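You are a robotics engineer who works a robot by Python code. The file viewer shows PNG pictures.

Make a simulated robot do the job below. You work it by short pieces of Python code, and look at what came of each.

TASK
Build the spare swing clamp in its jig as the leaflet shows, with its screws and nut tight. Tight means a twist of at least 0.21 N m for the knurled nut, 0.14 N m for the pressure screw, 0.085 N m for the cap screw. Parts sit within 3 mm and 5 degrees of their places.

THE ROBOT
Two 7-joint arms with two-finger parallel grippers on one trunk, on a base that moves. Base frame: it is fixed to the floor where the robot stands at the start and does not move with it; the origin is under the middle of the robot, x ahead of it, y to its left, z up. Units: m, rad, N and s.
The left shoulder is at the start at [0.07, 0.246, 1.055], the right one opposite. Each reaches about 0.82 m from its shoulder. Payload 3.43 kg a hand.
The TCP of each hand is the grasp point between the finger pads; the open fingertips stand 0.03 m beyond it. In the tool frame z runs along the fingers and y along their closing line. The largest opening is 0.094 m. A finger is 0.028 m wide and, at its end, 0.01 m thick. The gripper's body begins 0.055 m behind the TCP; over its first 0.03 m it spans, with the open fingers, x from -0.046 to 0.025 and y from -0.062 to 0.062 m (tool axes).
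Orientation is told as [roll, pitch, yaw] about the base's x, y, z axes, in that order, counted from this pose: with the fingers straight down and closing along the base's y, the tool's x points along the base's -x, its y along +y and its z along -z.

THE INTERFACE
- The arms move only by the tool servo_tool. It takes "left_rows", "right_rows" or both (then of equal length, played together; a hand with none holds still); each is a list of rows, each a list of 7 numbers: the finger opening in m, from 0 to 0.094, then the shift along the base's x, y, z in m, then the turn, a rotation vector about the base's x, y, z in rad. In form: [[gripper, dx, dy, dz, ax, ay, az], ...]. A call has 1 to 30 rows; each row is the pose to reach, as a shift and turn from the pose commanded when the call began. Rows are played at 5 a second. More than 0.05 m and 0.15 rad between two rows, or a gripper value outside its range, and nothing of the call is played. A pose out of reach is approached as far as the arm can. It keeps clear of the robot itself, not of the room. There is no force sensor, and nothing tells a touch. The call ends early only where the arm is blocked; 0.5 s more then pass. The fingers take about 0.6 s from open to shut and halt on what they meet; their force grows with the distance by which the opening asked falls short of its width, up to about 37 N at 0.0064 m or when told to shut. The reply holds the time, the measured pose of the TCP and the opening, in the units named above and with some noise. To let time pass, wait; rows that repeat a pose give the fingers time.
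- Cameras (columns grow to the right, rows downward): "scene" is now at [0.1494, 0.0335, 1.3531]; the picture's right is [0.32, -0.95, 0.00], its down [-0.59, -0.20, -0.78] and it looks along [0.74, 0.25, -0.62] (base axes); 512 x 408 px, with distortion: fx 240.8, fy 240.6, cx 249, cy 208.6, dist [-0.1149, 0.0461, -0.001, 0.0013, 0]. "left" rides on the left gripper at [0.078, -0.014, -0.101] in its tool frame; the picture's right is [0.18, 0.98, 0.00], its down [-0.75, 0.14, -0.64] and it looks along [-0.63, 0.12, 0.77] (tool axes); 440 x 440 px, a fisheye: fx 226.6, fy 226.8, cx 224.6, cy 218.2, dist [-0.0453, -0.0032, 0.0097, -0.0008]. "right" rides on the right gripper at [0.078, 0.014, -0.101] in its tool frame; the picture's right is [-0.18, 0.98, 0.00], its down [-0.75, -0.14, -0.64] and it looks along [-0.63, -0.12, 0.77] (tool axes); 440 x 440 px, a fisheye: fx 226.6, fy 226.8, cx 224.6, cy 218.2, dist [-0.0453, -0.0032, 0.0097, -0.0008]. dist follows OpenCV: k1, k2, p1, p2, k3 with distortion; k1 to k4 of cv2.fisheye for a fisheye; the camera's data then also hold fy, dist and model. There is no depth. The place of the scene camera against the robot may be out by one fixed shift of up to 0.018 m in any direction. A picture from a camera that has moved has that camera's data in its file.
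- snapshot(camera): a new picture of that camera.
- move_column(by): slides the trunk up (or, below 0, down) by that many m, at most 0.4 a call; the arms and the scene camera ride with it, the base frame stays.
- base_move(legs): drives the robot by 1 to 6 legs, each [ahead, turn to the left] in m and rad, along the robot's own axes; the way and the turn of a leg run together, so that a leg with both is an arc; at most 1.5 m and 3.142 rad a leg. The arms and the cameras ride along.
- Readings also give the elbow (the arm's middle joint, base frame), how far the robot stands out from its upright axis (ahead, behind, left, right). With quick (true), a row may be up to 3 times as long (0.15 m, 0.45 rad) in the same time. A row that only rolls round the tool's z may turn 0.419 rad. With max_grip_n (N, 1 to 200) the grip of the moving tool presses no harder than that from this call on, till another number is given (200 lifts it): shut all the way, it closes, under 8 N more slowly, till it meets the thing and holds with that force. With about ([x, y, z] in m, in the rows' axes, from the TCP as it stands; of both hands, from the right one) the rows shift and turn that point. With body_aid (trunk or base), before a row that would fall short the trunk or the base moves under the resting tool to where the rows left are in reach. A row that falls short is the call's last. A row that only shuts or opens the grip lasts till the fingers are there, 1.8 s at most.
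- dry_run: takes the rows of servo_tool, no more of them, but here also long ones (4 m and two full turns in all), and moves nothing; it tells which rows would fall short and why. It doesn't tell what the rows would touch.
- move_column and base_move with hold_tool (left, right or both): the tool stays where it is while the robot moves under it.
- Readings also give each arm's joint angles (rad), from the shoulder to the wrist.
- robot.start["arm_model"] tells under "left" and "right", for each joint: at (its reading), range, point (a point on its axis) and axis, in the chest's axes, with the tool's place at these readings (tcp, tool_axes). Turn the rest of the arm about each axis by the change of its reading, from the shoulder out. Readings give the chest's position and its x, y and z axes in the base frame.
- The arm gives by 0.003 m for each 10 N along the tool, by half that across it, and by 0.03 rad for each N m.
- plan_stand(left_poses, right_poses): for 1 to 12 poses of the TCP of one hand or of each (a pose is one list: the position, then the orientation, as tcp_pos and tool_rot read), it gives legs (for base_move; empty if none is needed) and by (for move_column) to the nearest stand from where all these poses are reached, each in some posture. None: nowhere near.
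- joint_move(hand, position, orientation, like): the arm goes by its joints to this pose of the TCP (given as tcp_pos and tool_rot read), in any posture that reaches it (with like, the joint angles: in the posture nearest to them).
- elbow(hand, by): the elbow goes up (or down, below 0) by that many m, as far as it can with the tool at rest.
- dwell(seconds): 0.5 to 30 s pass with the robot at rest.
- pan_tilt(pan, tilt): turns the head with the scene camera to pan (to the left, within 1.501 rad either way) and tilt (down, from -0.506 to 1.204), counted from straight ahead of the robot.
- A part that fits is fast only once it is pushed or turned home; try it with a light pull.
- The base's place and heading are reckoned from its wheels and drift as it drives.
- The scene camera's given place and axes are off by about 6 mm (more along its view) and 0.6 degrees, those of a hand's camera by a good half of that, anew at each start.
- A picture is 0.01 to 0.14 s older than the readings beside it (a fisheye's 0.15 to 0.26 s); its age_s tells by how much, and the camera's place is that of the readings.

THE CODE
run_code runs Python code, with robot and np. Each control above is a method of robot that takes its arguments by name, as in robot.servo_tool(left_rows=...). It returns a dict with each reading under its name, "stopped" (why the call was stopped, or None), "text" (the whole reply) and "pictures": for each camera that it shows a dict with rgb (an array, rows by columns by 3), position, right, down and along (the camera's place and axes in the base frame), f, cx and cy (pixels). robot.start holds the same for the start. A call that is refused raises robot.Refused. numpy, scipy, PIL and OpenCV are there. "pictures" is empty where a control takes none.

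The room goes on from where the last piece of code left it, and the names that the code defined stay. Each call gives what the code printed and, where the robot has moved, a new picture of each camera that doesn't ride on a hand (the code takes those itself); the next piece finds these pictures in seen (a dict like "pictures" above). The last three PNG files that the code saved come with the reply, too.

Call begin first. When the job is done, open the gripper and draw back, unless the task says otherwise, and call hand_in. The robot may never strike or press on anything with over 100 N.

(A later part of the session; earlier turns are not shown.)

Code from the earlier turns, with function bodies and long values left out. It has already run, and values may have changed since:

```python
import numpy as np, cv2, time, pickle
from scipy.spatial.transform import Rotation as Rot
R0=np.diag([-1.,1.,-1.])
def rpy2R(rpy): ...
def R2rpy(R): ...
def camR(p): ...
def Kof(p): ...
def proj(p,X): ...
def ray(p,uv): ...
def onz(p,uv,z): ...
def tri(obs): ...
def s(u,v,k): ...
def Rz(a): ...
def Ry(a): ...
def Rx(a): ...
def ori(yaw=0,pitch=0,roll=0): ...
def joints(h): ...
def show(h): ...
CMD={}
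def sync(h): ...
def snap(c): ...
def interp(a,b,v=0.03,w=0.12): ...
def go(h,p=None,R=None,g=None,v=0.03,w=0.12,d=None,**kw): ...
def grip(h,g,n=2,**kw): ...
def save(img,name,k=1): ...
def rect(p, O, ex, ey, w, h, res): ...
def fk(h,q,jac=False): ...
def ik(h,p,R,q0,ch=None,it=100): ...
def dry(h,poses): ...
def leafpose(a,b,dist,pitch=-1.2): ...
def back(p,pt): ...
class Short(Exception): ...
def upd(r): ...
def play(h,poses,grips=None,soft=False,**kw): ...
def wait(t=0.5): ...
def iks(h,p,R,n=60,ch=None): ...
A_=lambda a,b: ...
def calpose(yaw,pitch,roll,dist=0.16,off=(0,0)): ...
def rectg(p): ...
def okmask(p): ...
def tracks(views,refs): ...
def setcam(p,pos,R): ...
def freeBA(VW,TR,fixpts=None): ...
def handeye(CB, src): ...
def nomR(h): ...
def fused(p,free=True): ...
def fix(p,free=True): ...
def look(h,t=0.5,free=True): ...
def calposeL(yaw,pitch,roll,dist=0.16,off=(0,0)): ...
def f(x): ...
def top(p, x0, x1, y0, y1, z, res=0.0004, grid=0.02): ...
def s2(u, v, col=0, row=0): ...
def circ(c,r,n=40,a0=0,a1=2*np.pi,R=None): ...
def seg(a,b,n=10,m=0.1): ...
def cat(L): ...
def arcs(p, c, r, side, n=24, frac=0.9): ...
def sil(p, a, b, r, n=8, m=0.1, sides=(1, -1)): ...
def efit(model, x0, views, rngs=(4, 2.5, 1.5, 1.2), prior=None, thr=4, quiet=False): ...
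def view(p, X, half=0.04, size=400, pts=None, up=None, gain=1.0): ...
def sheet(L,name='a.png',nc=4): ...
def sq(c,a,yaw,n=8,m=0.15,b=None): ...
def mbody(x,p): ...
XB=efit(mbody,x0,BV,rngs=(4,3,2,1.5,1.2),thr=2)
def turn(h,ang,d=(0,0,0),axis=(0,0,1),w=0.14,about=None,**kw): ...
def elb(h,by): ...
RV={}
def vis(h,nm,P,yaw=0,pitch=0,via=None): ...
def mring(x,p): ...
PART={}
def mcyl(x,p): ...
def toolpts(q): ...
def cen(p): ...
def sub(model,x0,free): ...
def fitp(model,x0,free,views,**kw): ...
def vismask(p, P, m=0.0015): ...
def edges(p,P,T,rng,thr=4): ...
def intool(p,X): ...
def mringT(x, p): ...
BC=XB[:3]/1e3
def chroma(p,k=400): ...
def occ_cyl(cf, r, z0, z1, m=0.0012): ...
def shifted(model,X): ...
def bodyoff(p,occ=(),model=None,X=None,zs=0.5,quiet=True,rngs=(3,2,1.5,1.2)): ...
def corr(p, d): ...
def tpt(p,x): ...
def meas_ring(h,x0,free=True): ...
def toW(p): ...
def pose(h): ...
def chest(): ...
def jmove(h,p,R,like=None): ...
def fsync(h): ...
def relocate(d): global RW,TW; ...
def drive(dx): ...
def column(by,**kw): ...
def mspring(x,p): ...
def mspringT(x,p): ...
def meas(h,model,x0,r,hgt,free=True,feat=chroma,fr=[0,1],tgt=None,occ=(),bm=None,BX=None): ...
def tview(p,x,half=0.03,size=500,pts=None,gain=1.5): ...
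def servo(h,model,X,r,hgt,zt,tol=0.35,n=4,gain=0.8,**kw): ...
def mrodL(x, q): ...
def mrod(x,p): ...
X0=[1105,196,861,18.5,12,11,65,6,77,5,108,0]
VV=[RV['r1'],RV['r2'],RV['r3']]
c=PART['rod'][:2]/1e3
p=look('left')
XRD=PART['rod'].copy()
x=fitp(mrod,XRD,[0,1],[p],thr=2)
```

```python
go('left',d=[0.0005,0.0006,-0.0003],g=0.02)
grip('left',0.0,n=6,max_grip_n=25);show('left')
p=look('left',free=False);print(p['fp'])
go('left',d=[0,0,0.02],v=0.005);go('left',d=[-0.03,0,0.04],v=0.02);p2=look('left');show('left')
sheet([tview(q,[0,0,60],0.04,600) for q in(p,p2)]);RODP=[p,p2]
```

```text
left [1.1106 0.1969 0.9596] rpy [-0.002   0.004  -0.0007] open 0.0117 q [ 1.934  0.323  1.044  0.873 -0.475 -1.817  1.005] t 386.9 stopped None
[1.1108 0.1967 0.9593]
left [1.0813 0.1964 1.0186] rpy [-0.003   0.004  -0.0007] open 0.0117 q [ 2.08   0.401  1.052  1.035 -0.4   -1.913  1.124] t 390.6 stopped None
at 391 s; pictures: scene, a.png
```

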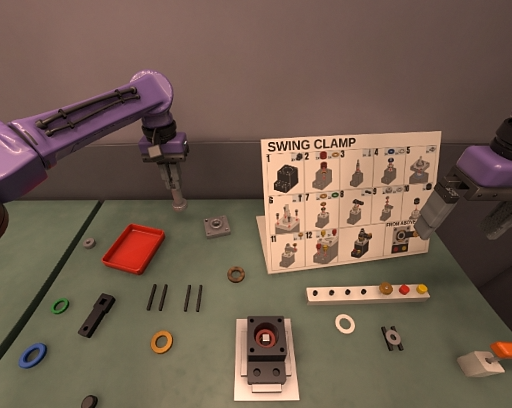

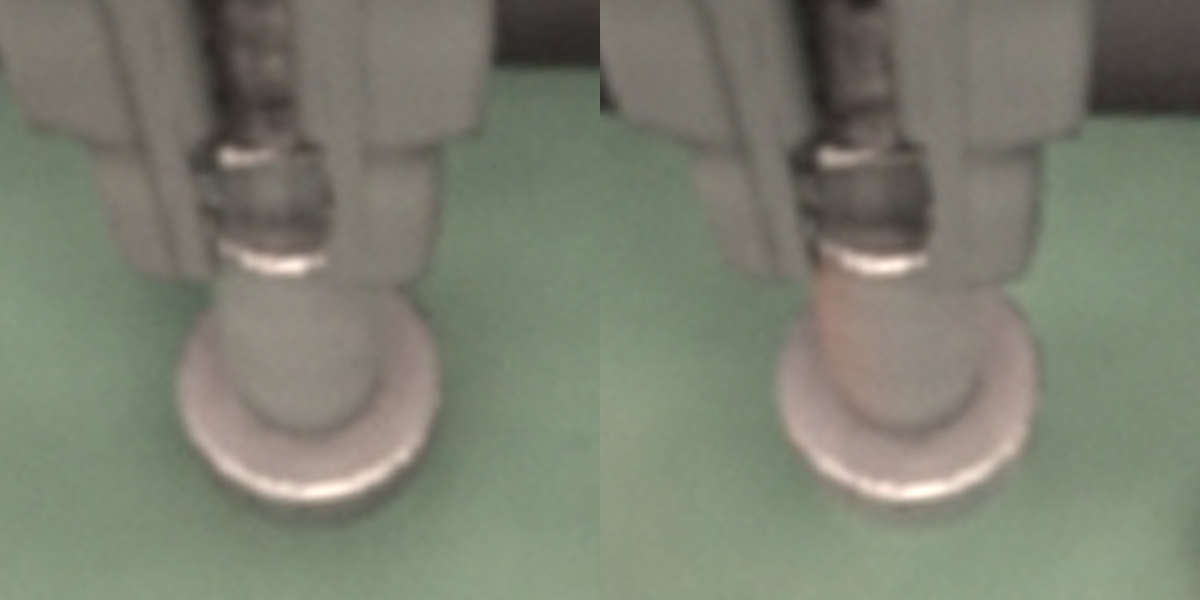

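```python
go('left',[0.95,0.12,1.09])
drive(-0.17)
go('left',[BC[0]-0.02,BC[1]+0.07,1.08],ori(0));p=look('left')
d=bodyoff(p,[occ_cyl(tpt(p,[0,0,98.3]),0.02,0,0.07)],quiet=False,rngs=(6,4,3,2,1.5));relocate(d)
go('left',[BC[0],BC[1],1.06],ori(XB[3]/1e3));go('left',[BC[0],BC[1],1.039],v=0.005)
print(dry('right',[([0.70,-0.25,1.06],ori(0.8,-0.2)),([0.752,-0.2,1.02],ori(np.pi/2,-0.5)),([0.752,-0.125,0.975],ori(np.pi/2,-0.5))]))
show('right');show('left')
```

```text
None {}
chest [0.2894 0.0022 1.0699] [-0.      0.0003  0.0027]
fit [ 0.15  0.83 -0.85  3.19] med res 0.18 n 180 / 180
every row is in reach
right [ 0.6709 -0.3013  1.1194] rpy [ 0.001   0.     -0.0019] open 0.0941 q [ 2.756  1.155  0.965  1.963 -0.068 -2.403  1.676] t 400.6 stopped None
left [ 0.7541 -0.0192  1.0395] rpy [0.     0.004  0.0061] open 0.0117 q [ 2.321  0.154  1.133  1.473 -0.272 -1.707  1.616] t 400.6 stopped None
at 401 s; pictures: scene
```

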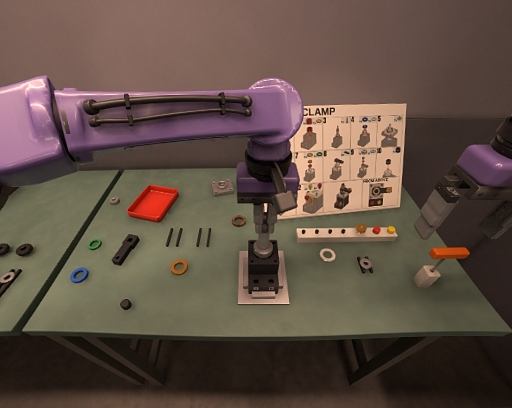

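```python
go('right',[0.70,-0.25,1.08],ori(0.8,-0.2));go('right',[0.752,-0.2,1.02],ori(np.pi/2,-0.5));go('right',[0.752,-0.125,0.975])
def part_T(localmodel):
    # wraps a local model (z up, origin bottom centre) held in the hand of picture p0
    def mk(p0):
        def m(x,p):
            c=tpt(p0,x);R=p0['fR']@Rot.from_rotvec([x[3]/1e3,x[4]/1e3,0]).as_matrix()@R0
            P,T=localmodel(x[5:],{'position':(np.array(p['position'])-c)@R});return P@R.T+c,T@R.T
        return m
    return mk
def mpist(x,q):
    rp,hp,rs,hs=np.array(x)/1e3
    o=np.array(q['position']);az=np.arctan2(o[1],o[0]);L=[sil(q,[0,0,0],[0,0,hp],rp,5,0.15),sil(q,[0,0,hp+0.014],[0,0,hs],rs,10)]
    for sg in(1,-1): L.append(circ([0,0,0],rp,6,az+sg*0.7,az+sg*1.5))
    return cat(L)
def mbodyS(x,p):
    # body with its vertical edges, for side views
    cx,cy,z,yaw,a=np.array(x[:5])/1e3;c=np.array([cx,cy,z]);o=np.array(p['position'])-c;az=np.arctan2(o[1],o[0])
    K=np.array([Rz(yaw)@[sx*(a-0.002),sy*(a-0.002),0] for sx,sy in[(1,1),(-1,1),(-1,-1),(1,-1)]]);w=np.array([-np.sin(az),np.cos(az),0])
    lat=(K@w)/(np.linalg.norm(o[:2])-K@[np.cos(az),np.sin(az),0])
    L=[seg(c+K[k]+w*0.002*sg-[0,0,0.002],c+K[k]+w*0.002*sg-[0,0,0.035],14) for k,sg in((lat.argmax(),1),(lat.argmin(),-1))]
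    return cat(L+[sq(c,a,yaw,14)])
pl=look('left');pr=look('right')
XP=[0,0,98.3,0,0,19.3,14,11,66]
oc=[occ_cyl(tpt(pl,XP),0.02,0,0.015),occ_cyl(tpt(pl,XP),0.012,0,0.066)]
dl=bodyoff(pl,oc,quiet=False);dr=bodyoff(pr,oc,mbodyS,quiet=False)
ql=corr(pl,dl);qr=corr(pr,dr)
m=part_T(mpist)(ql)
x=fitp(m,XP,[0,1,2,4,5],[ql,qr],prior=[None,None,0.5,20,None],thr=2.5)
print('err',tpt(ql,x)*1e3-XB[:3])
sheet([view(q,BC+[0,0,0.015],0.05,700,pts=[((0,255,255),m(x,q)[0]),((255,255,0),mm(XB,q)[0])],gain=1.6) for q,mm in((ql,mbody),(qr,mbodyS))])
```

```text
fit [-0.   -0.15 -1.47  0.98] med res 0.20 n 112 / 180
fit [ 0.23  0.5  -0.5   0.24] med res 0.11 n 71 / 84
fit [ -0.92   0.18 100.93  -4.23  19.91] med res 0.14 n 48 / 84
err [1.3934 0.5065 3.3822]
at 407 s; pictures: scene, a.png
```

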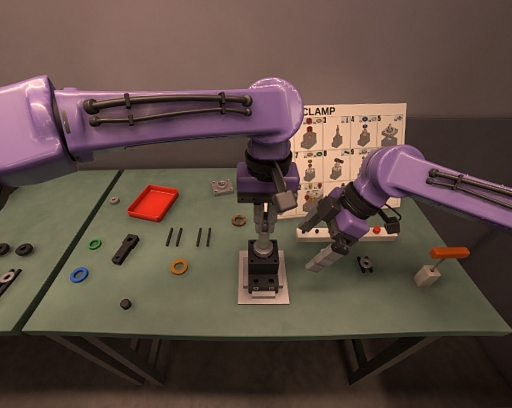

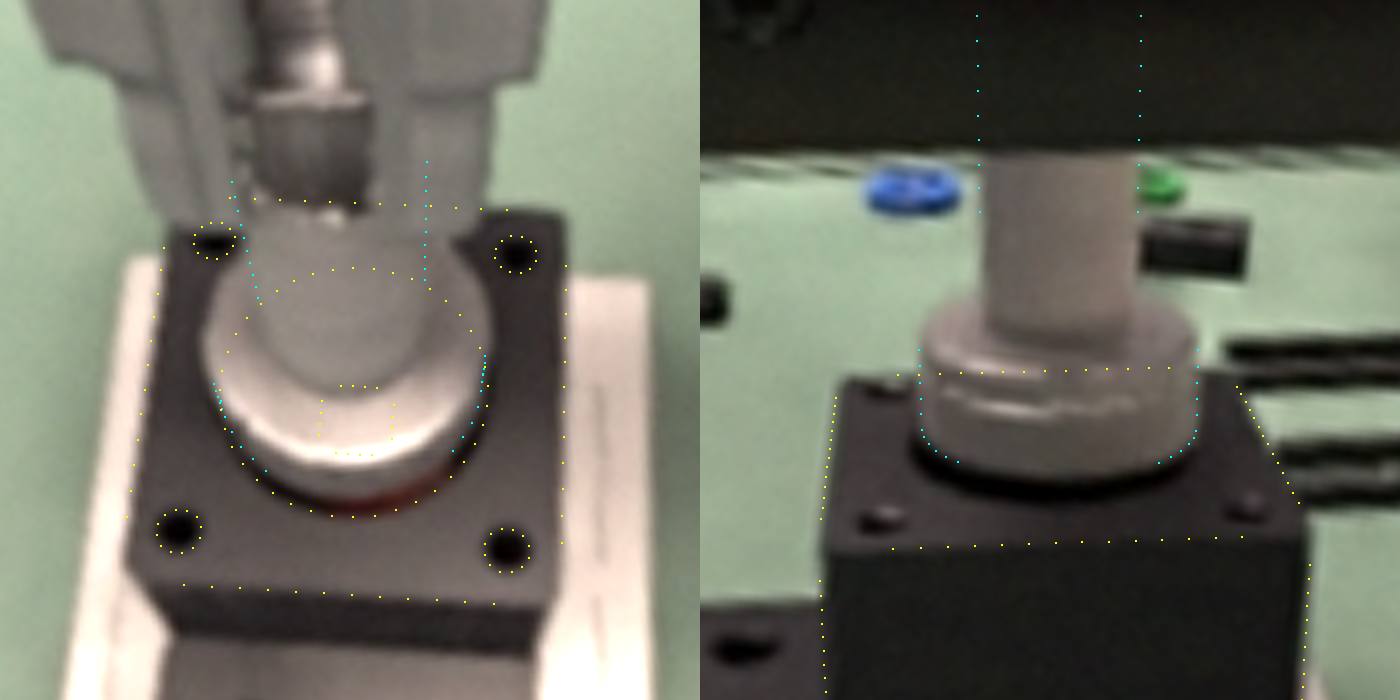

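```python
XP=x.copy()
def meas_rod(fit=True,free=True):
    pl=look('left',free=free);pr=look('right')
    oc=[occ_cyl(tpt(pl,XP),0.02,0,0.015),occ_cyl(tpt(pl,XP),0.012,0,0.066)]
    dl=bodyoff(pl,oc);dr=bodyoff(pr,oc,mbodyS);ql=corr(pl,dl);qr=corr(pr,dr);m=part_T(mpist)(ql)
    x=fitp(m,XP,[0,1],[ql,qr],thr=2.5,quiet=True,rngs=(2.5,1.5,1.2)) if fit else XP
    e=tpt(ql,x)*1e3-XB[:3];print('inhand',np.round(x[:3],2),'err',np.round(e,2),'rpy',np.round(R2rpy(ql['fR'])*1e3,1),'cmd',np.round(CMD['left'][0]*1e3,2),'tcpz %.1f'%(pl['fp'][2]*1e3))
    return ql,qr,e
e=np.array([1.39,0.5,3.4])
for i in range(4):
    go('left',d=np.array([-e[0],-e[1],2-e[2]])*0.8/1e3);ql,qr,e=meas_rod()
    if np.hypot(*e[:2])<0.3: break
if np.hypot(*e[:2])<0.5:
    for dz in(-3,-3,-3):
        go('left',d=[0,0,dz/1e3],v=0.002);ql,qr,e=meas_rod(False,False)
sheet([view(q,BC+[0,0,0.015],0.05,500,gain=1.6) for q in(ql,qr)])
```

```text
inhand [ -1.28   0.28 100.93] err [0.09 0.46 1.81] rpy [-0.9  3.4  4. ] cmd [ 751.3   -20.77 1037.88] tcpz 1037.5
inhand [ -1.23   0.3  100.93] err [0.04 0.42 1.72] rpy [-0.9  3.4  3.6] cmd [ 751.23  -21.14 1038.03] tcpz 1037.6
inhand [ -1.31   0.37 100.93] err [ 0.02 -0.76  2.21] rpy [-0.4  3.3  2.4] cmd [ 751.19  -21.48 1038.26] tcpz 1037.4
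inhand [ -1.08   0.14 100.93] err [-0.4   0.84  2.46] rpy [-0.2  2.6  5.9] cmd [ 751.18  -20.87 1038.09] tcpz 1037.8
at 414 s; pictures: scene, a.png
```

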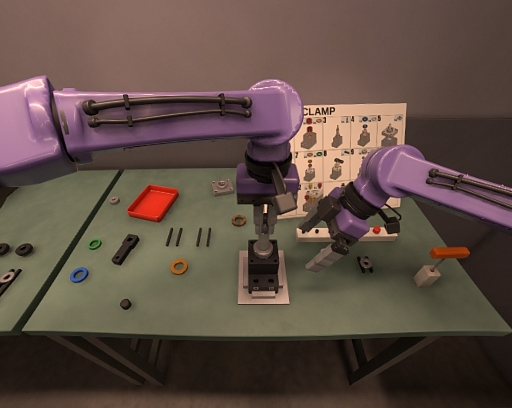

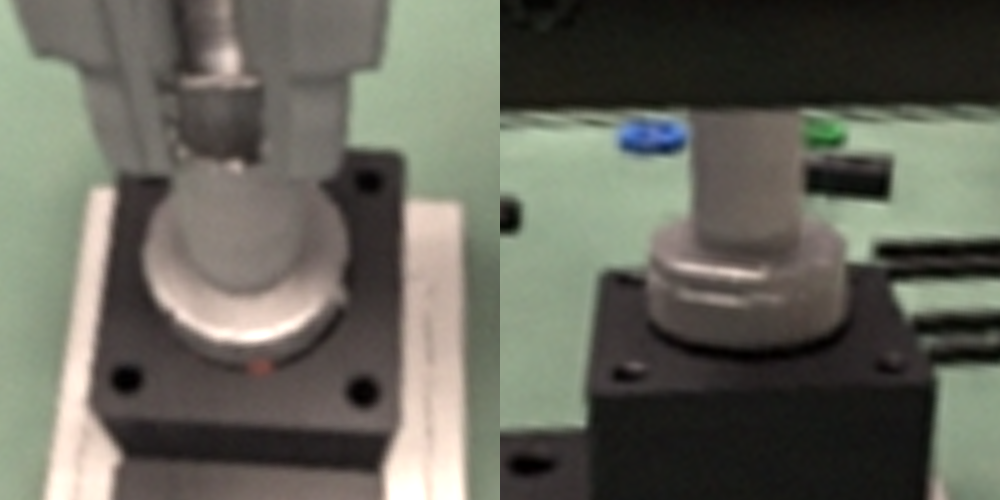

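```python
go('left',[0.7513,-0.0212,1.036],v=0.002);ql,qr,e=meas_rod(False,False)
for k in range(4):
    go('left',d=[0,0,-0.003],v=0.002);ql,qr,e=meas_rod(False,False)
    if ql['fp'][2]-CMD['left'][0][2]>0.0035: break
sheet([view(q,BC+[0,0,0.015],0.05,500,gain=1.6) for q in(ql,qr)])
```

```text
inhand [ -0.92   0.18 100.93] err [-0.29 -0.15  0.55] rpy [0.4 4.1 5.4] cmd [ 751.3  -21.2 1036. ] tcpz 1035.3
inhand [ -0.92   0.18 100.93] err [-0.04  0.52 -3.19] rpy [-0.5  4.3  4.7] cmd [ 751.3  -21.2 1033. ] tcpz 1031.5
inhand [ -0.92   0.18 100.93] err [-0.33  0.11 -5.82] rpy [-0.3  2.1  3.7] cmd [ 751.3  -21.2 1030. ] tcpz 1029.1
inhand [ -0.92   0.18 100.93] err [-0.33  0.16 -8.66] rpy [-0.2  0.8  3.5] cmd [ 751.3  -21.2 1027. ] tcpz 1026.4
inhand [ -0.92   0.18 100.93] err [ -0.36  -0.12 -12.1 ] rpy [-1.4  3.   1.7] cmd [ 751.3  -21.2 1024. ] tcpz 1022.2
at 423 s; pictures: scene, a.png
```

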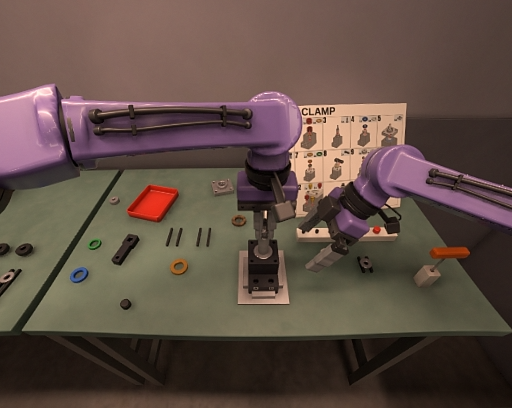

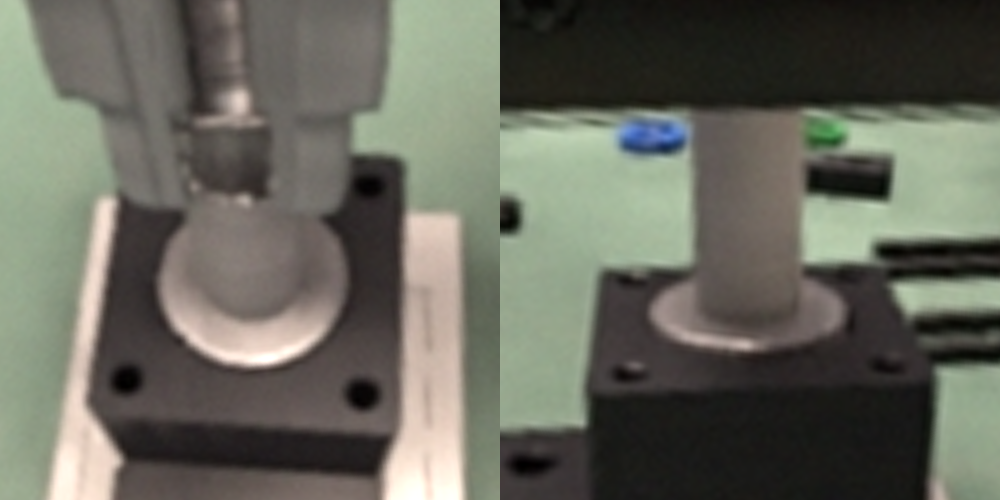

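```python
for k in range(7):
    go('left',d=[0,0,-0.0025],v=0.0015);ql,qr,e=meas_rod(False,False)
    if ql['fp'][2]-CMD['left'][0][2]>0.0025: break
show('left')
sheet([view(q,BC+[0,0,0.015],0.05,500,gain=1.6) for q in(ql,qr)])
```

```text
inhand [ -0.92   0.18 100.93] err [ -0.38   0.19 -14.62] rpy [-1.1  2.1  3.6] cmd [ 751.3  -21.2 1021.5] tcpz 1020.7
inhand [ -0.92   0.18 100.93] err [  0.07   0.08 -17.7 ] rpy [0.2 3.3 5.9] cmd [ 751.3  -21.2 1019. ] tcpz 1017.8
inhand [ -0.92   0.18 100.93] err [ -0.15  -0.24 -19.71] rpy [-0.1  0.5  4.4] cmd [ 751.3  -21.2 1016.5] tcpz 1015.6
inhand [ -0.92   0.18 100.93] err [ -0.31   0.34 -21.89] rpy [-0.4  0.6  4.4] cmd [ 751.3  -21.2 1014. ] tcpz 1012.6
inhand [ -0.92   0.18 100.93] err [ -0.37   0.11 -23.34] rpy [-0.1  3.3  5.6] cmd [ 751.3  -21.2 1011.5] tcpz 1012.1
inhand [ -0.92   0.18 100.93] err [ -0.48   0.   -23.02] rpy [-0.3  1.9  4.9] cmd [ 751.3  -21.2 1009. ] tcpz 1012.1
left [ 0.7518 -0.0204  1.0132] rpy [-0.001   0.002   0.0071] open 0.0117 q [ 2.3    0.15   1.105  1.515 -0.326 -1.625  1.597] t 433.4 stopped None
at 433 s; pictures: scene, a.png
```

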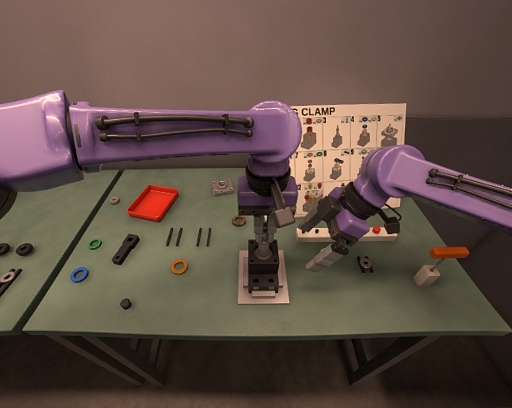

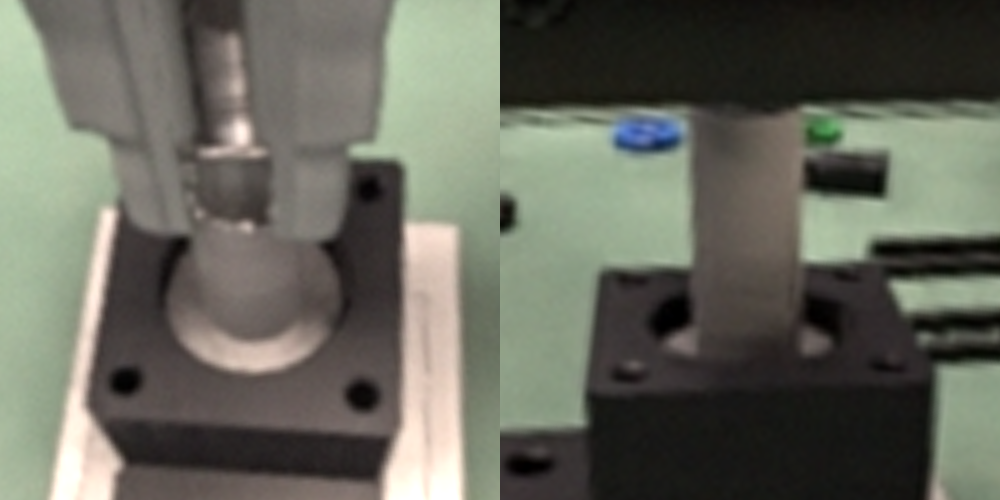

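```python
go('left',d=[0,0,0.003]);grip('left',0.05,n=3)
go('left',d=[0,0,0.05],v=0.015);go('left',d=[0.02,0,0.0],g=0.094)
pl=look('left');go('left',[0.76,0.2,1.08])
go('right',[0.752,-0.14,1.03]);pr=look('right')
RC=np.r_[XB[:2],913.5]/1e3
oc=[occ_cyl(RC,0.012,0,0.08),occ_cyl(RC,0.006,0,0.11)]
ql=corr(pl,bodyoff(pl,oc,quiet=False));qr=corr(pr,bodyoff(pr,oc,mbodyS,quiet=False))
XRD=np.array([XB[0],XB[1],913.5,19.6,14,11,66,6.5,79,4.9,108,XB[3]])
def mrodU(x,p):
    P,T=mrod(x,p);k=np.arange(len(P))>=26;k[-24:-14]=False;return P[k],T[k]
x=fitp(mrodU,XRD,[0,1,6,7,9,10],[ql,qr],thr=2,prior=[None,None,2,1,0.1,None])
sheet([view(q,BC+[0,0,0.035],0.06,700,gain=1.6,pts=mrodU(x,q)[0]) for q in(ql,qr)])
```

```text
fit [ 0.49 -0.67 -0.84  1.68] med res 0.20 n 139 / 180
fit [ 0.91  0.08 -1.51  0.15] med res 0.10 n 75 / 84
fit [751.97 -20.24  64.5    5.79   4.48 109.05] med res 0.23 n 98 / 116
at 442 s; pictures: scene, a.png
```

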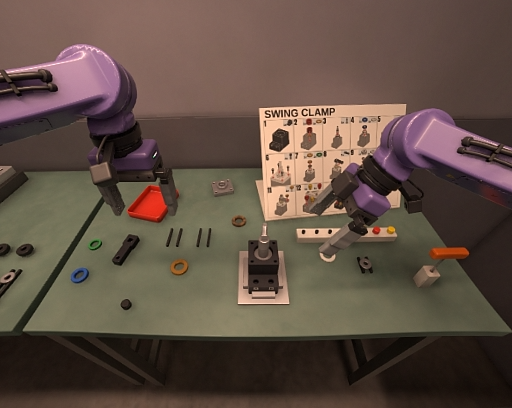

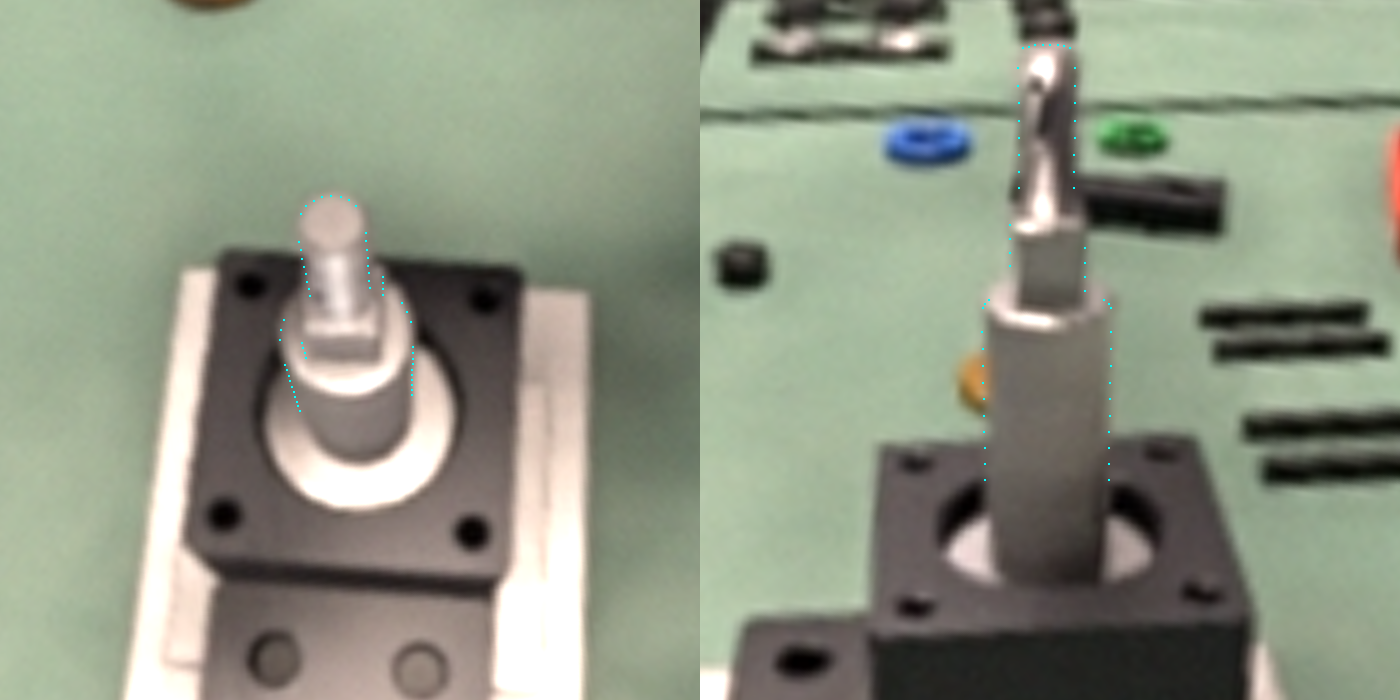

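```python
def pick_ring(h,X,tipz,yaw=0,F=10,feat=chroma,zin=None,op=None):
    X=np.array(X,float);c=X[:2]/1e3;od=2*X[4]/1e3
    go(h,[c[0],c[1],0.935],ori(yaw),g=op or od+0.02);go(h,[c[0],c[1],tipz+0.03+0.004],v=0.01)
    p=look(h);x=fitp(mring,X,[0,1],[feat(p)],quiet=False)
    e=np.r_[x[:2]/1e3-p['fp'][:2],tipz+0.03-p['fp'][2]];print('corr',e*1e3)
    go(h,d=e,v=0.002,g=od+0.008)
    grip(h,0.0,n=6,max_grip_n=F);p=look(h,free=False);print('closed',p['open'],p['fp']*1e3)
    XT=[0,0,(p['fp'][2]*1e3-X[3]),0,0,X[4],X[5],X[2]-X[3]]
    xa=fitp(mringT,XT,[0,1],[feat(p)])
    go(h,d=[0,0,0.015],v=0.005);go(h,d=[0,0,0.03]);p2=look(h);xb=fitp(mringT,xa,[0,1],[feat(p2)]);print('open',p2['open'])
    sheet([tview(q,[0,0,30],0.03,500,pts=mringT(x,q)[0]) for q,x in((p,xa),(p2,xb))])
    return xa,xb
ident=lambda p:p
go('right',[0.76,-0.2,1.05]);go('right',[0.78,-0.2,1.03],ori(0))
XW=pick_ring('right',[795.5,-184.2,864,861,19.4,11.5],0.8617,feat=ident)
```

```text
fit [ 795.89 -185.41] med res 0.25 n 74 / 76
corr [ 0.4381 -1.6017 -4.7499]
closed 0.0378 [ 796.0184 -185.5478  891.2702]
fit [ 0.21 -0.11] med res 0.27 n 62 / 76
fit [ 0.38 -0.09] med res 0.19 n 63 / 76
open 0.0378
at 457 s; pictures: scene, a.png
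```

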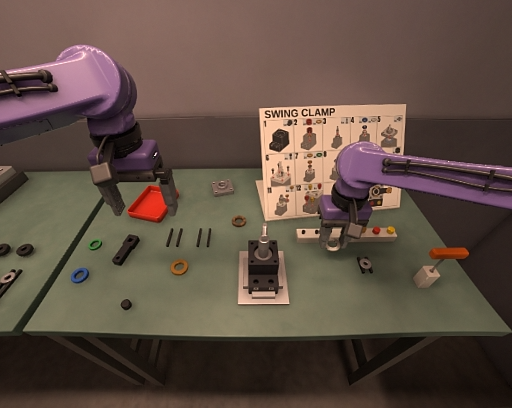

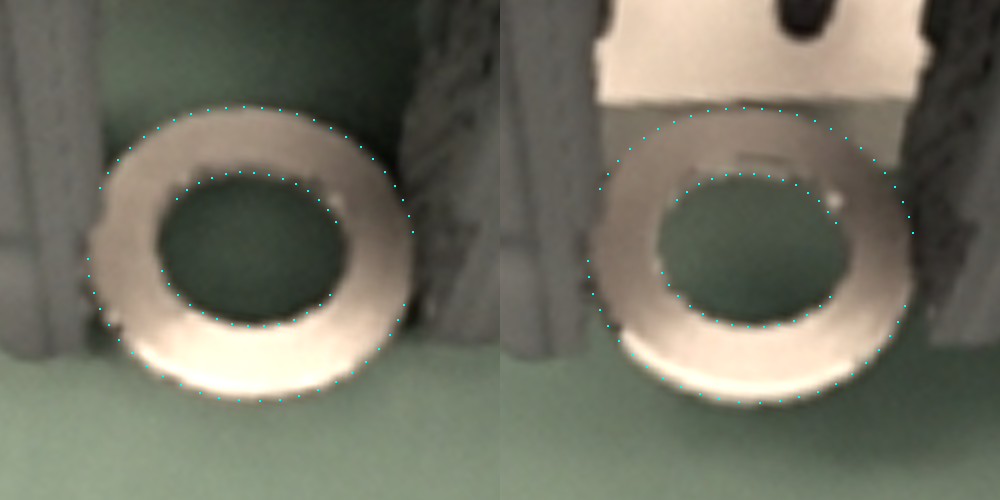

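```python
XH=XW[1].copy();XH[0]=0.3
RT=np.array([752.0,-20.25,XB[2]])
ROCC=[occ_cyl(RC,0.0115,0.014,0.066),occ_cyl(RC,0.009,0.066,0.08),occ_cyl(RC,0.005,0.08,0.11)]
go('right',[0.79,-0.18,1.08]);go('right',[RT[0]/1e3,RT[1]/1e3,1.08]);go('right',[RT[0]/1e3,RT[1]/1e3,1.06],v=0.01)
go('left',[0.752,0.2,1.06],ori(-np.pi/2,-0.5));go('left',[0.752,0.115,1.02])
q,x,e=meas('right',mringT,XH,0.0195,0.003,fr=[],tgt=RT,occ=ROCC)
go('right',d=[-e[0]/1e3,-e[1]/1e3,(47-e[2])/1e3],v=0.008)
q,x,e=servo('right',mringT,XH,0.0195,0.003,46,tgt=RT,occ=ROCC,tol=0.4,n=3,gain=0.6)
pl=look('left');ql=corr(pl,bodyoff(pl,ROCC,mbodyS))
def ringpts(q,X): 
    c=tpt(q,X);return np.vstack([circ(c,X[5]/1e3,40)[0],circ(c+[0,0,X[7]/1e3],X[6]/1e3,30)[0]])
sh=circ(np.r_[RT[:2],978.5]/1e3,0.011,30)[0]
sheet([view(k,[BC[0],BC[1],0.98],0.035,600,gain=1.5,pts=[((0,255,255),ringpts(q,XH)),((255,255,0),sh)]) for k in(q,ql)])
```

```text
inhand [ 0.3  -0.09 30.27] d [ 0.17 -0.88 -0.55 -0.56] err [-1.07  0.89 94.38] rpy [-1.6  2.7 -1.9] cmd [ 752.    -20.25 1060.  ]
inhand [ 0.3  -0.09 30.27] d [ 0.18 -0.52 -0.27 -0.6 ] err [ 0.14  0.03 47.32] rpy [-1.6  3.3 -1.1] cmd [ 753.07  -21.14 1012.62]
inhand [ 0.3  -0.09 30.27] d [ 0.75 -0.91 -0.38 -0.65] err [ 0.12  0.1  46.66] rpy [-2.3  2.2 -1.8] cmd [ 752.99  -21.16 1011.83]
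at 471 s; pictures: scene, a.png
```

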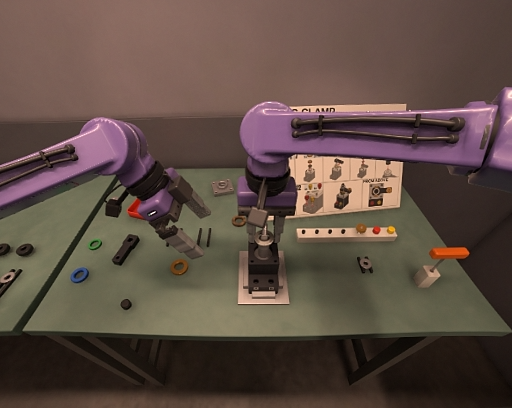

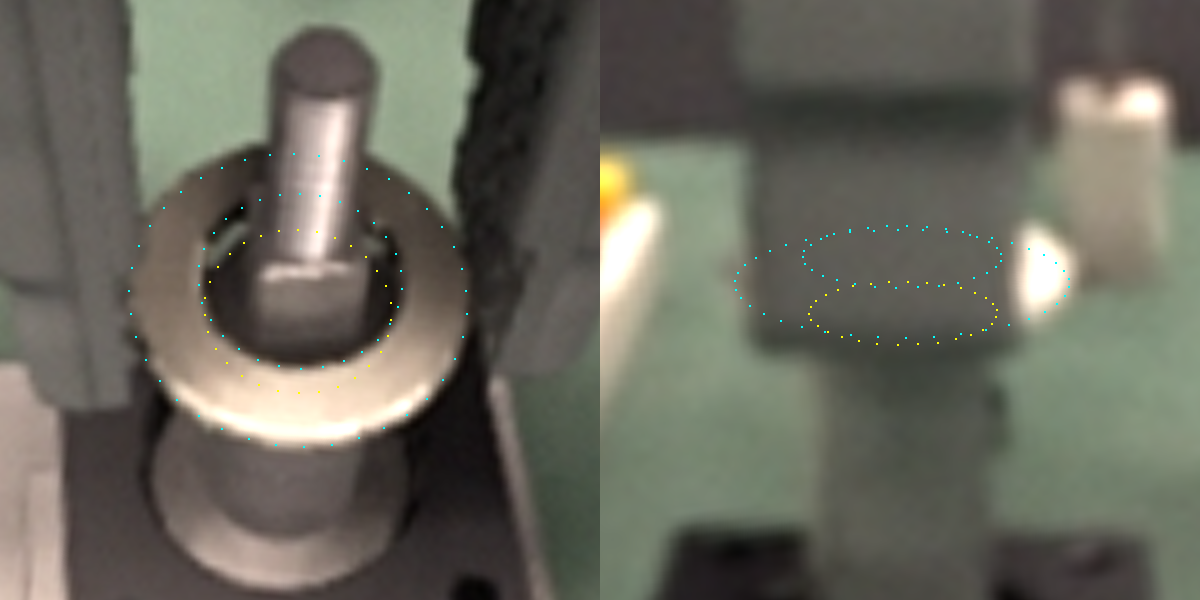

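```python
ims=[]
for dz in(-4,-4,-10,-12,-9):
    go('right',d=[0,0,dz/1e3],v=0.002 if dz>-5 else 0.003)
    q,x,e=meas('right',mringT,XH,0.0195,0.003,fr=[],tgt=RT,occ=ROCC,free=False)
    xx=fitp(mringT,XH,[0,1],[q],quiet=True);print(xx[:2]);ims.append(tview(q,[0,0,30],0.03,350,pts=mringT(XH,q)[0]))
    if abs(xx[0]-XH[0])>1.0: break
sheet(ims,nc=5)
```

```text
inhand [ 0.3  -0.09 30.27] d [ 0.51 -0.13 -0.26 -1.01] err [ 0.01 -0.54 42.72] rpy [-2.2  3.3 -1.3] cmd [ 752.99  -21.16 1007.83]
[ 0.5102 -0.0963]
inhand [ 0.3  -0.09 30.27] d [ 0.34 -0.34 -0.07 -0.24] err [ 0.22 -0.3  38.86] rpy [-2.5  3.1 -2.5] cmd [ 752.99  -21.16 1003.83]
[ 0.4449 -0.0735]
inhand [ 0.3  -0.09 30.27] d [ 0.88 -0.02  0.23 -0.92] err [-0.53 -0.09 28.7 ] rpy [-2.5  2.7 -1. ] cmd [752.99 -21.16 993.83]
[ 0.4088 -0.1041]
inhand [ 0.3  -0.09 30.27] d [ 0.04  0.22 -0.42 -1.28] err [-0.04 -0.73 17.01] rpy [-2.1  3.6 -1.4] cmd [752.99 -21.16 981.83]
[ 0.3256 -0.2093]
inhand [ 0.3  -0.09 30.27] d [ 0.21 -0.17 -0.7  -5.53] err [-0.38 -0.82  8.25] rpy [-2.1  3.3  2.3] cmd [752.99 -21.16 972.83]
[ 0.3083 -0.2105]
at 479 s; pictures: scene, a.png
```

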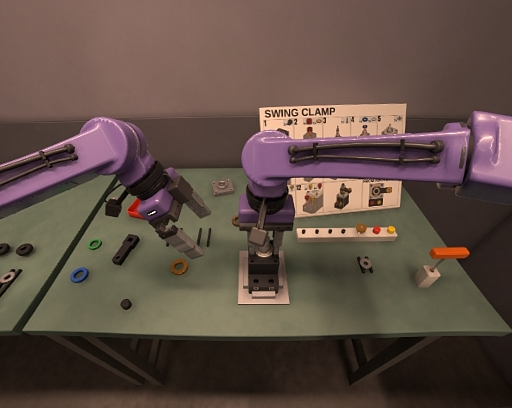

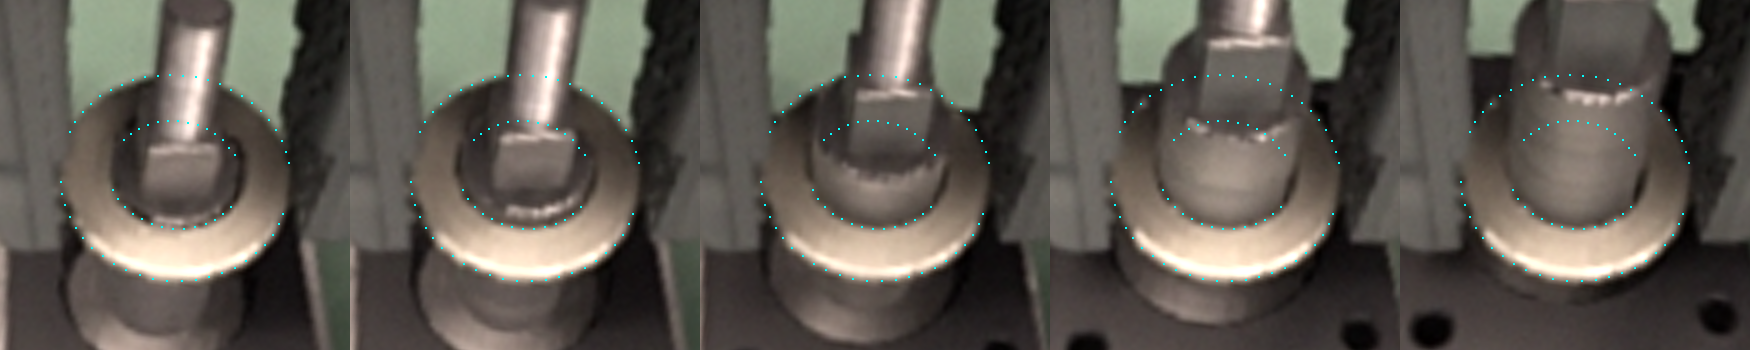

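```python
go('right',d=[0.0003,0.0006,-0.002],v=0.002)
q,x,e=meas('right',mringT,XH,0.0195,0.003,fr=[],tgt=RT,occ=ROCC,free=False)
grip('right',0.065,n=3);p1=look('right')
go('right',d=[0,0,0.095],v=0.02);go('right',d=[0.03,0,0],g=0.094);p2=look('right');pl=look('left')
sheet([view(k,BC,0.04,500,gain=1.7) for k in(p1,p2,pl)])
```

```text
inhand [ 0.3  -0.09 30.27] d [ 0.1  -0.17 -0.32 -2.33] err [ 0.62 -0.63  5.64] rpy [-2.4  3.8 -0.7] cmd [753.29 -20.56 970.83]
at 485 s; pictures: scene, a.png
```

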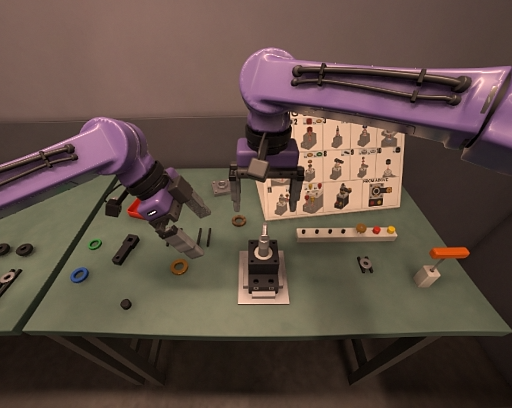

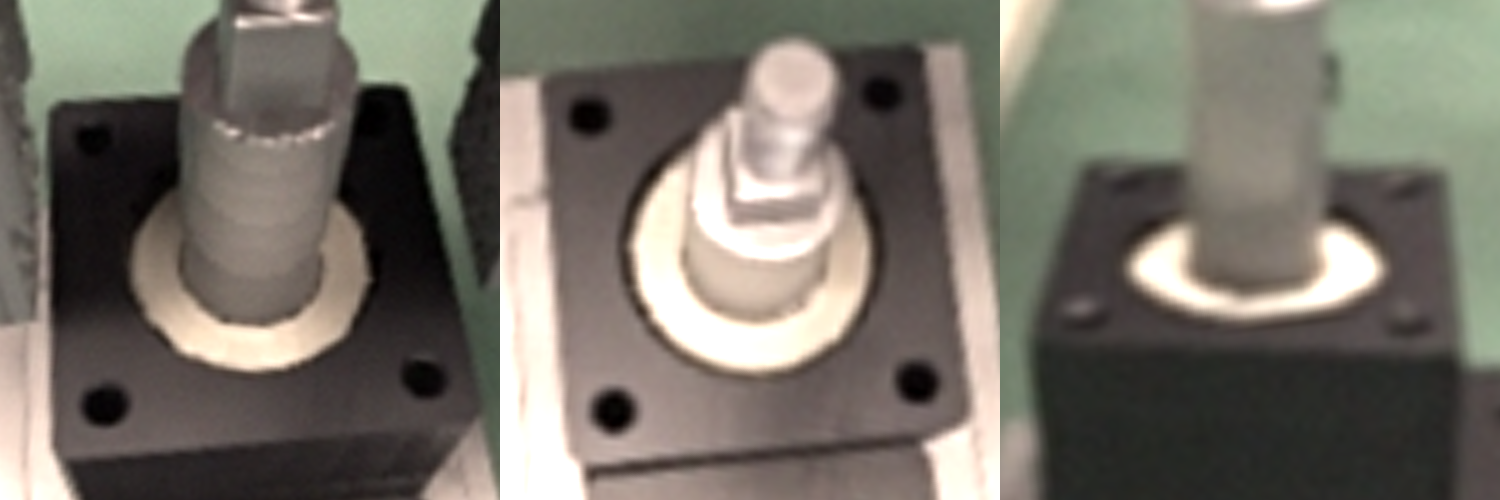

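```python
x=fitp(mring,[XB[0],XB[1],932,929,19.4,11.5],[0,1,2],[corr(k,bodyoff(k,ROCC,m)) for k,m in((p1,mbody),(p2,mbody),(pl,mbodyS))]) if 0 else None
go('right',[0.72,-0.22,1.08])
go('left',[0.75,0.25,1.05]);go('left',[0.725,0.418,1.0],ori(0))
XBL=pick_ring('left',[725.06,418.37,868.5,861,19.3,11.8],0.8622)
```

```text
fit [726.75 417.74] med res 0.45 n 61 / 76
corr [ 1.8559 -0.3424 -3.5005]
closed 0.0394 [727.3088 418.5223 892.223 ]
fit [0.14 0.28] med res 0.46 n 51 / 76
fit [-0.09  0.12] med res 0.67 n 67 / 76
open 0.0394
at 501 s; pictures: scene, a.png
```

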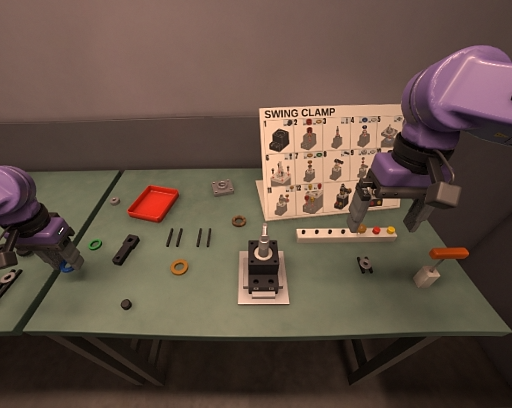

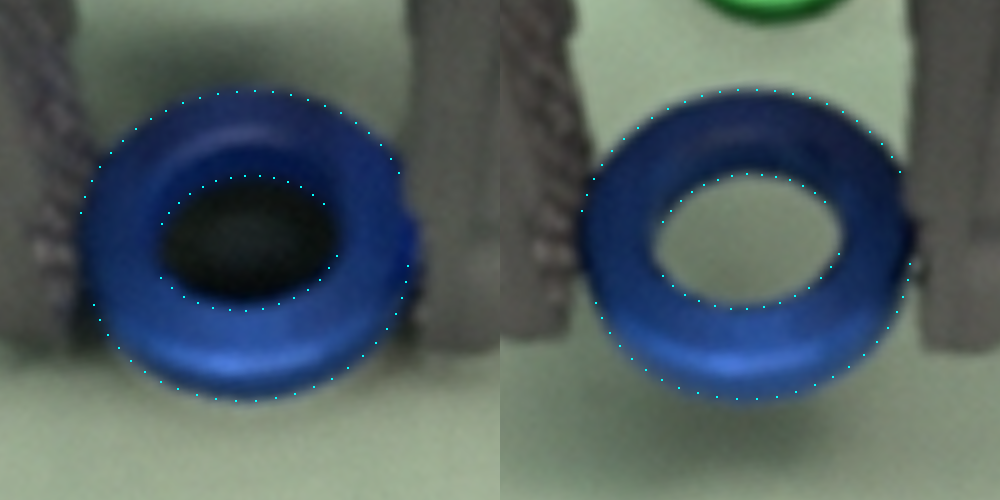

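```python
p=look('left');XH=fitp(mringT,XBL[1],[0,1,5,6],[p]);
def ring_over(h,XH,yaw=0,zs=46.5,via=(0.75,0.2)):
    go(h,[CMD[h][0][0],CMD[h][0][1],1.0]);go(h,[via[0],via[1],1.08],ori(yaw));go(h,[RT[0]/1e3,RT[1]/1e3,1.08]);go(h,[RT[0]/1e3,RT[1]/1e3,1.06],v=0.01)
    q,x,e=meas(h,mringT,XH,XH[5]/1e3,XH[7]/1e3,fr=[],tgt=RT,occ=ROCC,bm=BM,BX=BXX)
    go(h,d=[-e[0]/1e3,-e[1]/1e3,(zs+1-e[2])/1e3],v=0.008)
    return servo(h,mringT,XH,XH[5]/1e3,XH[7]/1e3,zs,tgt=RT,occ=ROCC,tol=0.4,n=3,gain=0.6,bm=BM,BX=BXX)
def ring_down(h,XH,steps):
    ims=[]
    for dz in steps:
        go(h,d=[0,0,dz/1e3],v=0.002 if dz>-5 else 0.003)
        q,x,e=meas(h,mringT,XH,XH[5]/1e3,XH[7]/1e3,fr=[],tgt=RT,occ=ROCC,free=False,bm=BM,BX=BXX)
        xx=fitp(mringT,XH,[0,1],[q],quiet=True);print(xx[:2],'lag %.1f'%((q['tp'][2]-CMD[h][0][2])*1e3));ims.append(tview(q,[0,0,30],0.03,350,pts=mringT(XH,q)[0]))
        if abs(xx[0]-XH[0])>1.2 or q['tp'][2]-CMD[h][0][2]>0.0025: break
    sheet(ims,nc=6);return q,e
BM=None;BXX=None
q,x,e=ring_over('left',XH)
sheet([view(q,[BC[0],BC[1],0.98],0.035,600,gain=1.5,pts=[((0,255,255),ringpts(q,XH)),((255,255,0),sh)])])
```

```text
fit [-0.24  0.06 19.44 11.52] med res 0.20 n 66 / 76
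inhand [-0.24  0.06 31.22] d [-0.34 -0.65 -0.68  0.23] err [ 0.41  0.83 93.15] rpy [-0.9  0.1  1.5] cmd [ 752.    -20.25 1060.  ]
inhand [-0.24  0.06 31.22] d [ 0.14 -0.62 -0.42  0.47] err [-0.31 -0.01 47.03] rpy [-1.2  0.2  1.2] cmd [ 751.59  -21.08 1014.35]
at 511 s; pictures: scene, a.png
```

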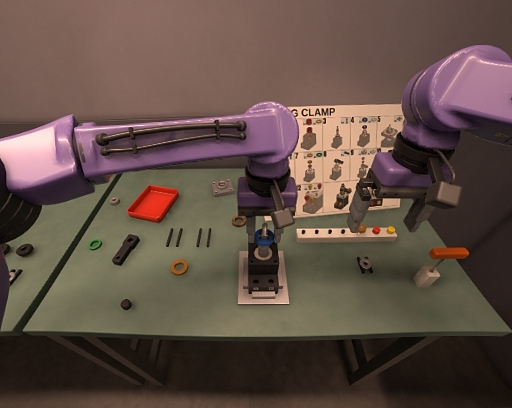

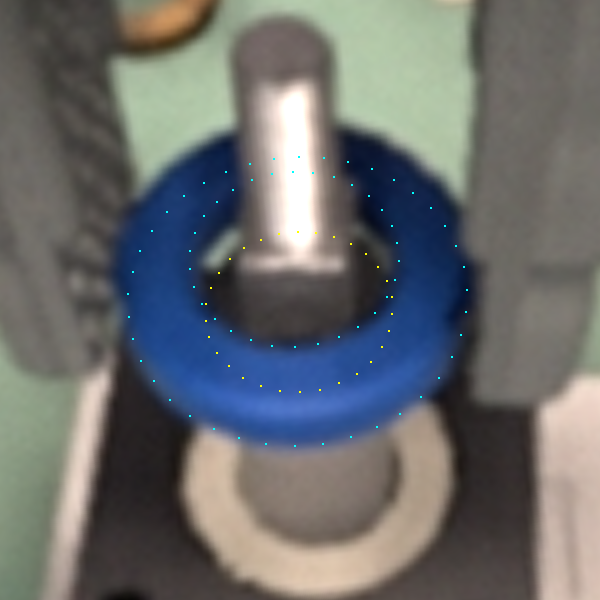

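```python
go('left',d=[0.0002,0,0])
q,e=ring_down('left',XH,(-4,-4,-4,-10,-10,-10))
```

```text
inhand [-0.24  0.06 31.22] d [ 0.8  -0.35 -0.93 -0.46] err [-0.1  -0.26 43.47] rpy [-1.5 -0.4  2.5] cmd [ 751.79  -21.08 1010.35]
[0.0083 0.0501] lag -0.7
inhand [-0.24  0.06 31.22] d [ 0.36 -0.51 -0.59  0.71] err [ 0.27  0.08 39.15] rpy [-1.6  0.   1.5] cmd [ 751.79  -21.08 1006.35]
[0.1158 0.3063] lag -0.2
inhand [-0.24  0.06 31.22] d [ 0.4  -0.3  -1.54  0.42] err [-0.14 -0.3  36.05] rpy [-1.7 -0.9  0.4] cmd [ 751.79  -21.08 1002.35]
[0.1441 0.2429] lag -0.9
inhand [-0.24  0.06 31.22] d [ 0.72  0.16 -1.08 -0.31] err [-0.33 -0.08 25.03] rpy [-0.8 -0.4  2. ] cmd [751.79 -21.08 992.35]
[ 0.2782 -0.1166] lag -1.0
inhand [-0.24  0.06 31.22] d [ 1.41  0.13 -0.43 -0.52] err [-0.02  0.02 15.69] rpy [-1.4 -0.5  2.1] cmd [751.79 -21.08 982.35]
[ 0.3967 -0.5953] lag -0.1
inhand [-0.24  0.06 31.22] d [ 0.57  0.29 -0.04  0.37] err [ 0.01 -0.04  5.21] rpy [-1.9  0.3  1.8] cmd [751.79 -21.08 972.35]
[-0.1868 -0.0737] lag 0.3
at 521 s; pictures: scene
```

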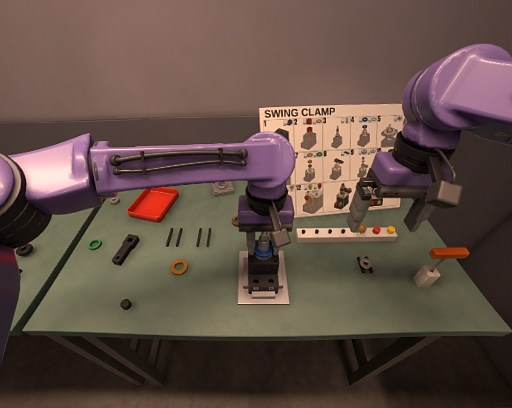

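```python
grip('left',0.065,n=3);p1=look('left')
go('left',d=[0,0,0.095],v=0.02);go('left',d=[0.03,0,0],g=0.094);p2=look('left')
go('left',[0.76,0.2,1.08])
go('right',[0.752,-0.2,1.04],ori(np.pi/2,-0.5));go('right',[0.752,-0.115,0.975]);pr=look('right')
Q=[corr(k,bodyoff(k,ROCC+[occ_cyl(BC,0.02,0,0.006)],m)) for k,m in((p1,mbody),(p2,mbody),(pr,mbodyS))]
def rp_(z): return np.vstack([circ([BC[0],BC[1],z],0.0199,40)[0]])
sheet([view(k,BC,0.035,600,gain=1.7,pts=[((0,255,255),rp_(0.9385)),((255,255,0),rp_(BC[2]))]) for k in Q])
```

```text
at 533 s; pictures: scene, a.png
```

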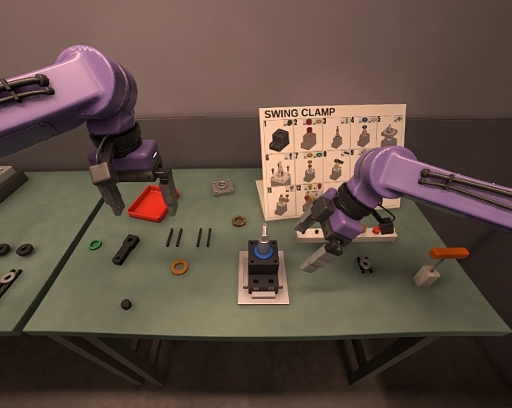

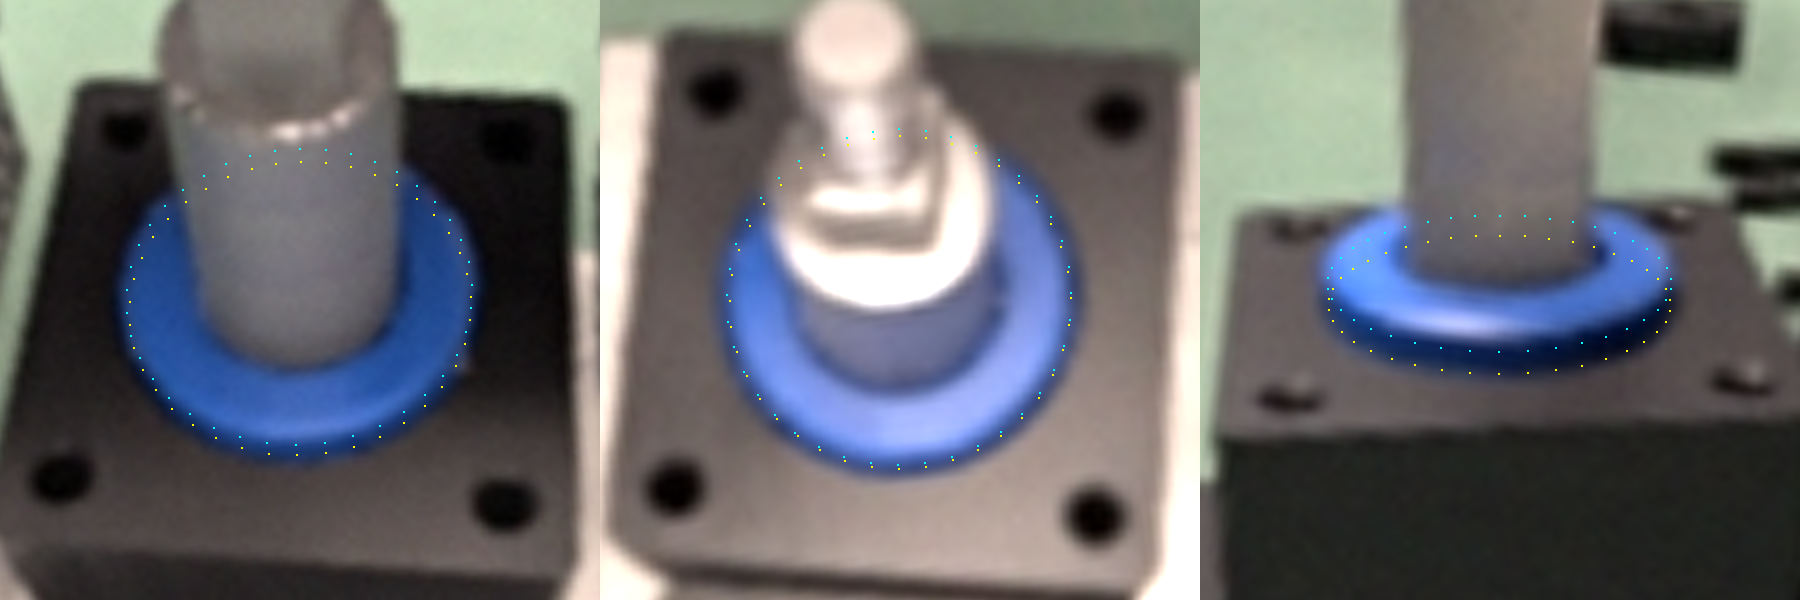

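```python
go('right',[0.752,-0.2,1.05]);go('right',[0.72,-0.24,1.1],ori(0.3,0))
go('left',[0.752,0.16,1.02],ori(-np.pi/2,-0.9));go('left',[0.752,0.07,0.97],ori(-np.pi/2,-1.1));show('left')
pl=look('left');ql=corr(pl,bodyoff(pl,ROCC+[occ_cyl(BC,0.02,0,0.006)],mbodyS,quiet=False))
def ruler(x,y,z0,z1): return np.array([[x,y,z] for z in np.arange(z0,z1+1e-9,0.001)])
sheet([view(ql,BC,0.035,900,gain=1.7,pts=[((0,255,255),np.vstack([ruler(BC[0]+s_*0.022,BC[1],0.936,0.946) for s_ in(1,-1)])),((255,255,0),sq(BC,0.032,XB[3]/1e3,10,0)[0])])]);print(ql['position'])
```

```text
left [0.7516 0.0697 0.9689] rpy [-0.002  -1.099  -1.5669] open 0.0941 q [ 1.4    1.059  1.726  1.984 -0.552 -0.942 -0.744] t 542.8 stopped None
fit [ 0.11 -2.   -1.02  0.56] med res 0.29 n 68 / 84
[0.738  0.2011 0.9438]
at 543 s; pictures: scene, a.png
```

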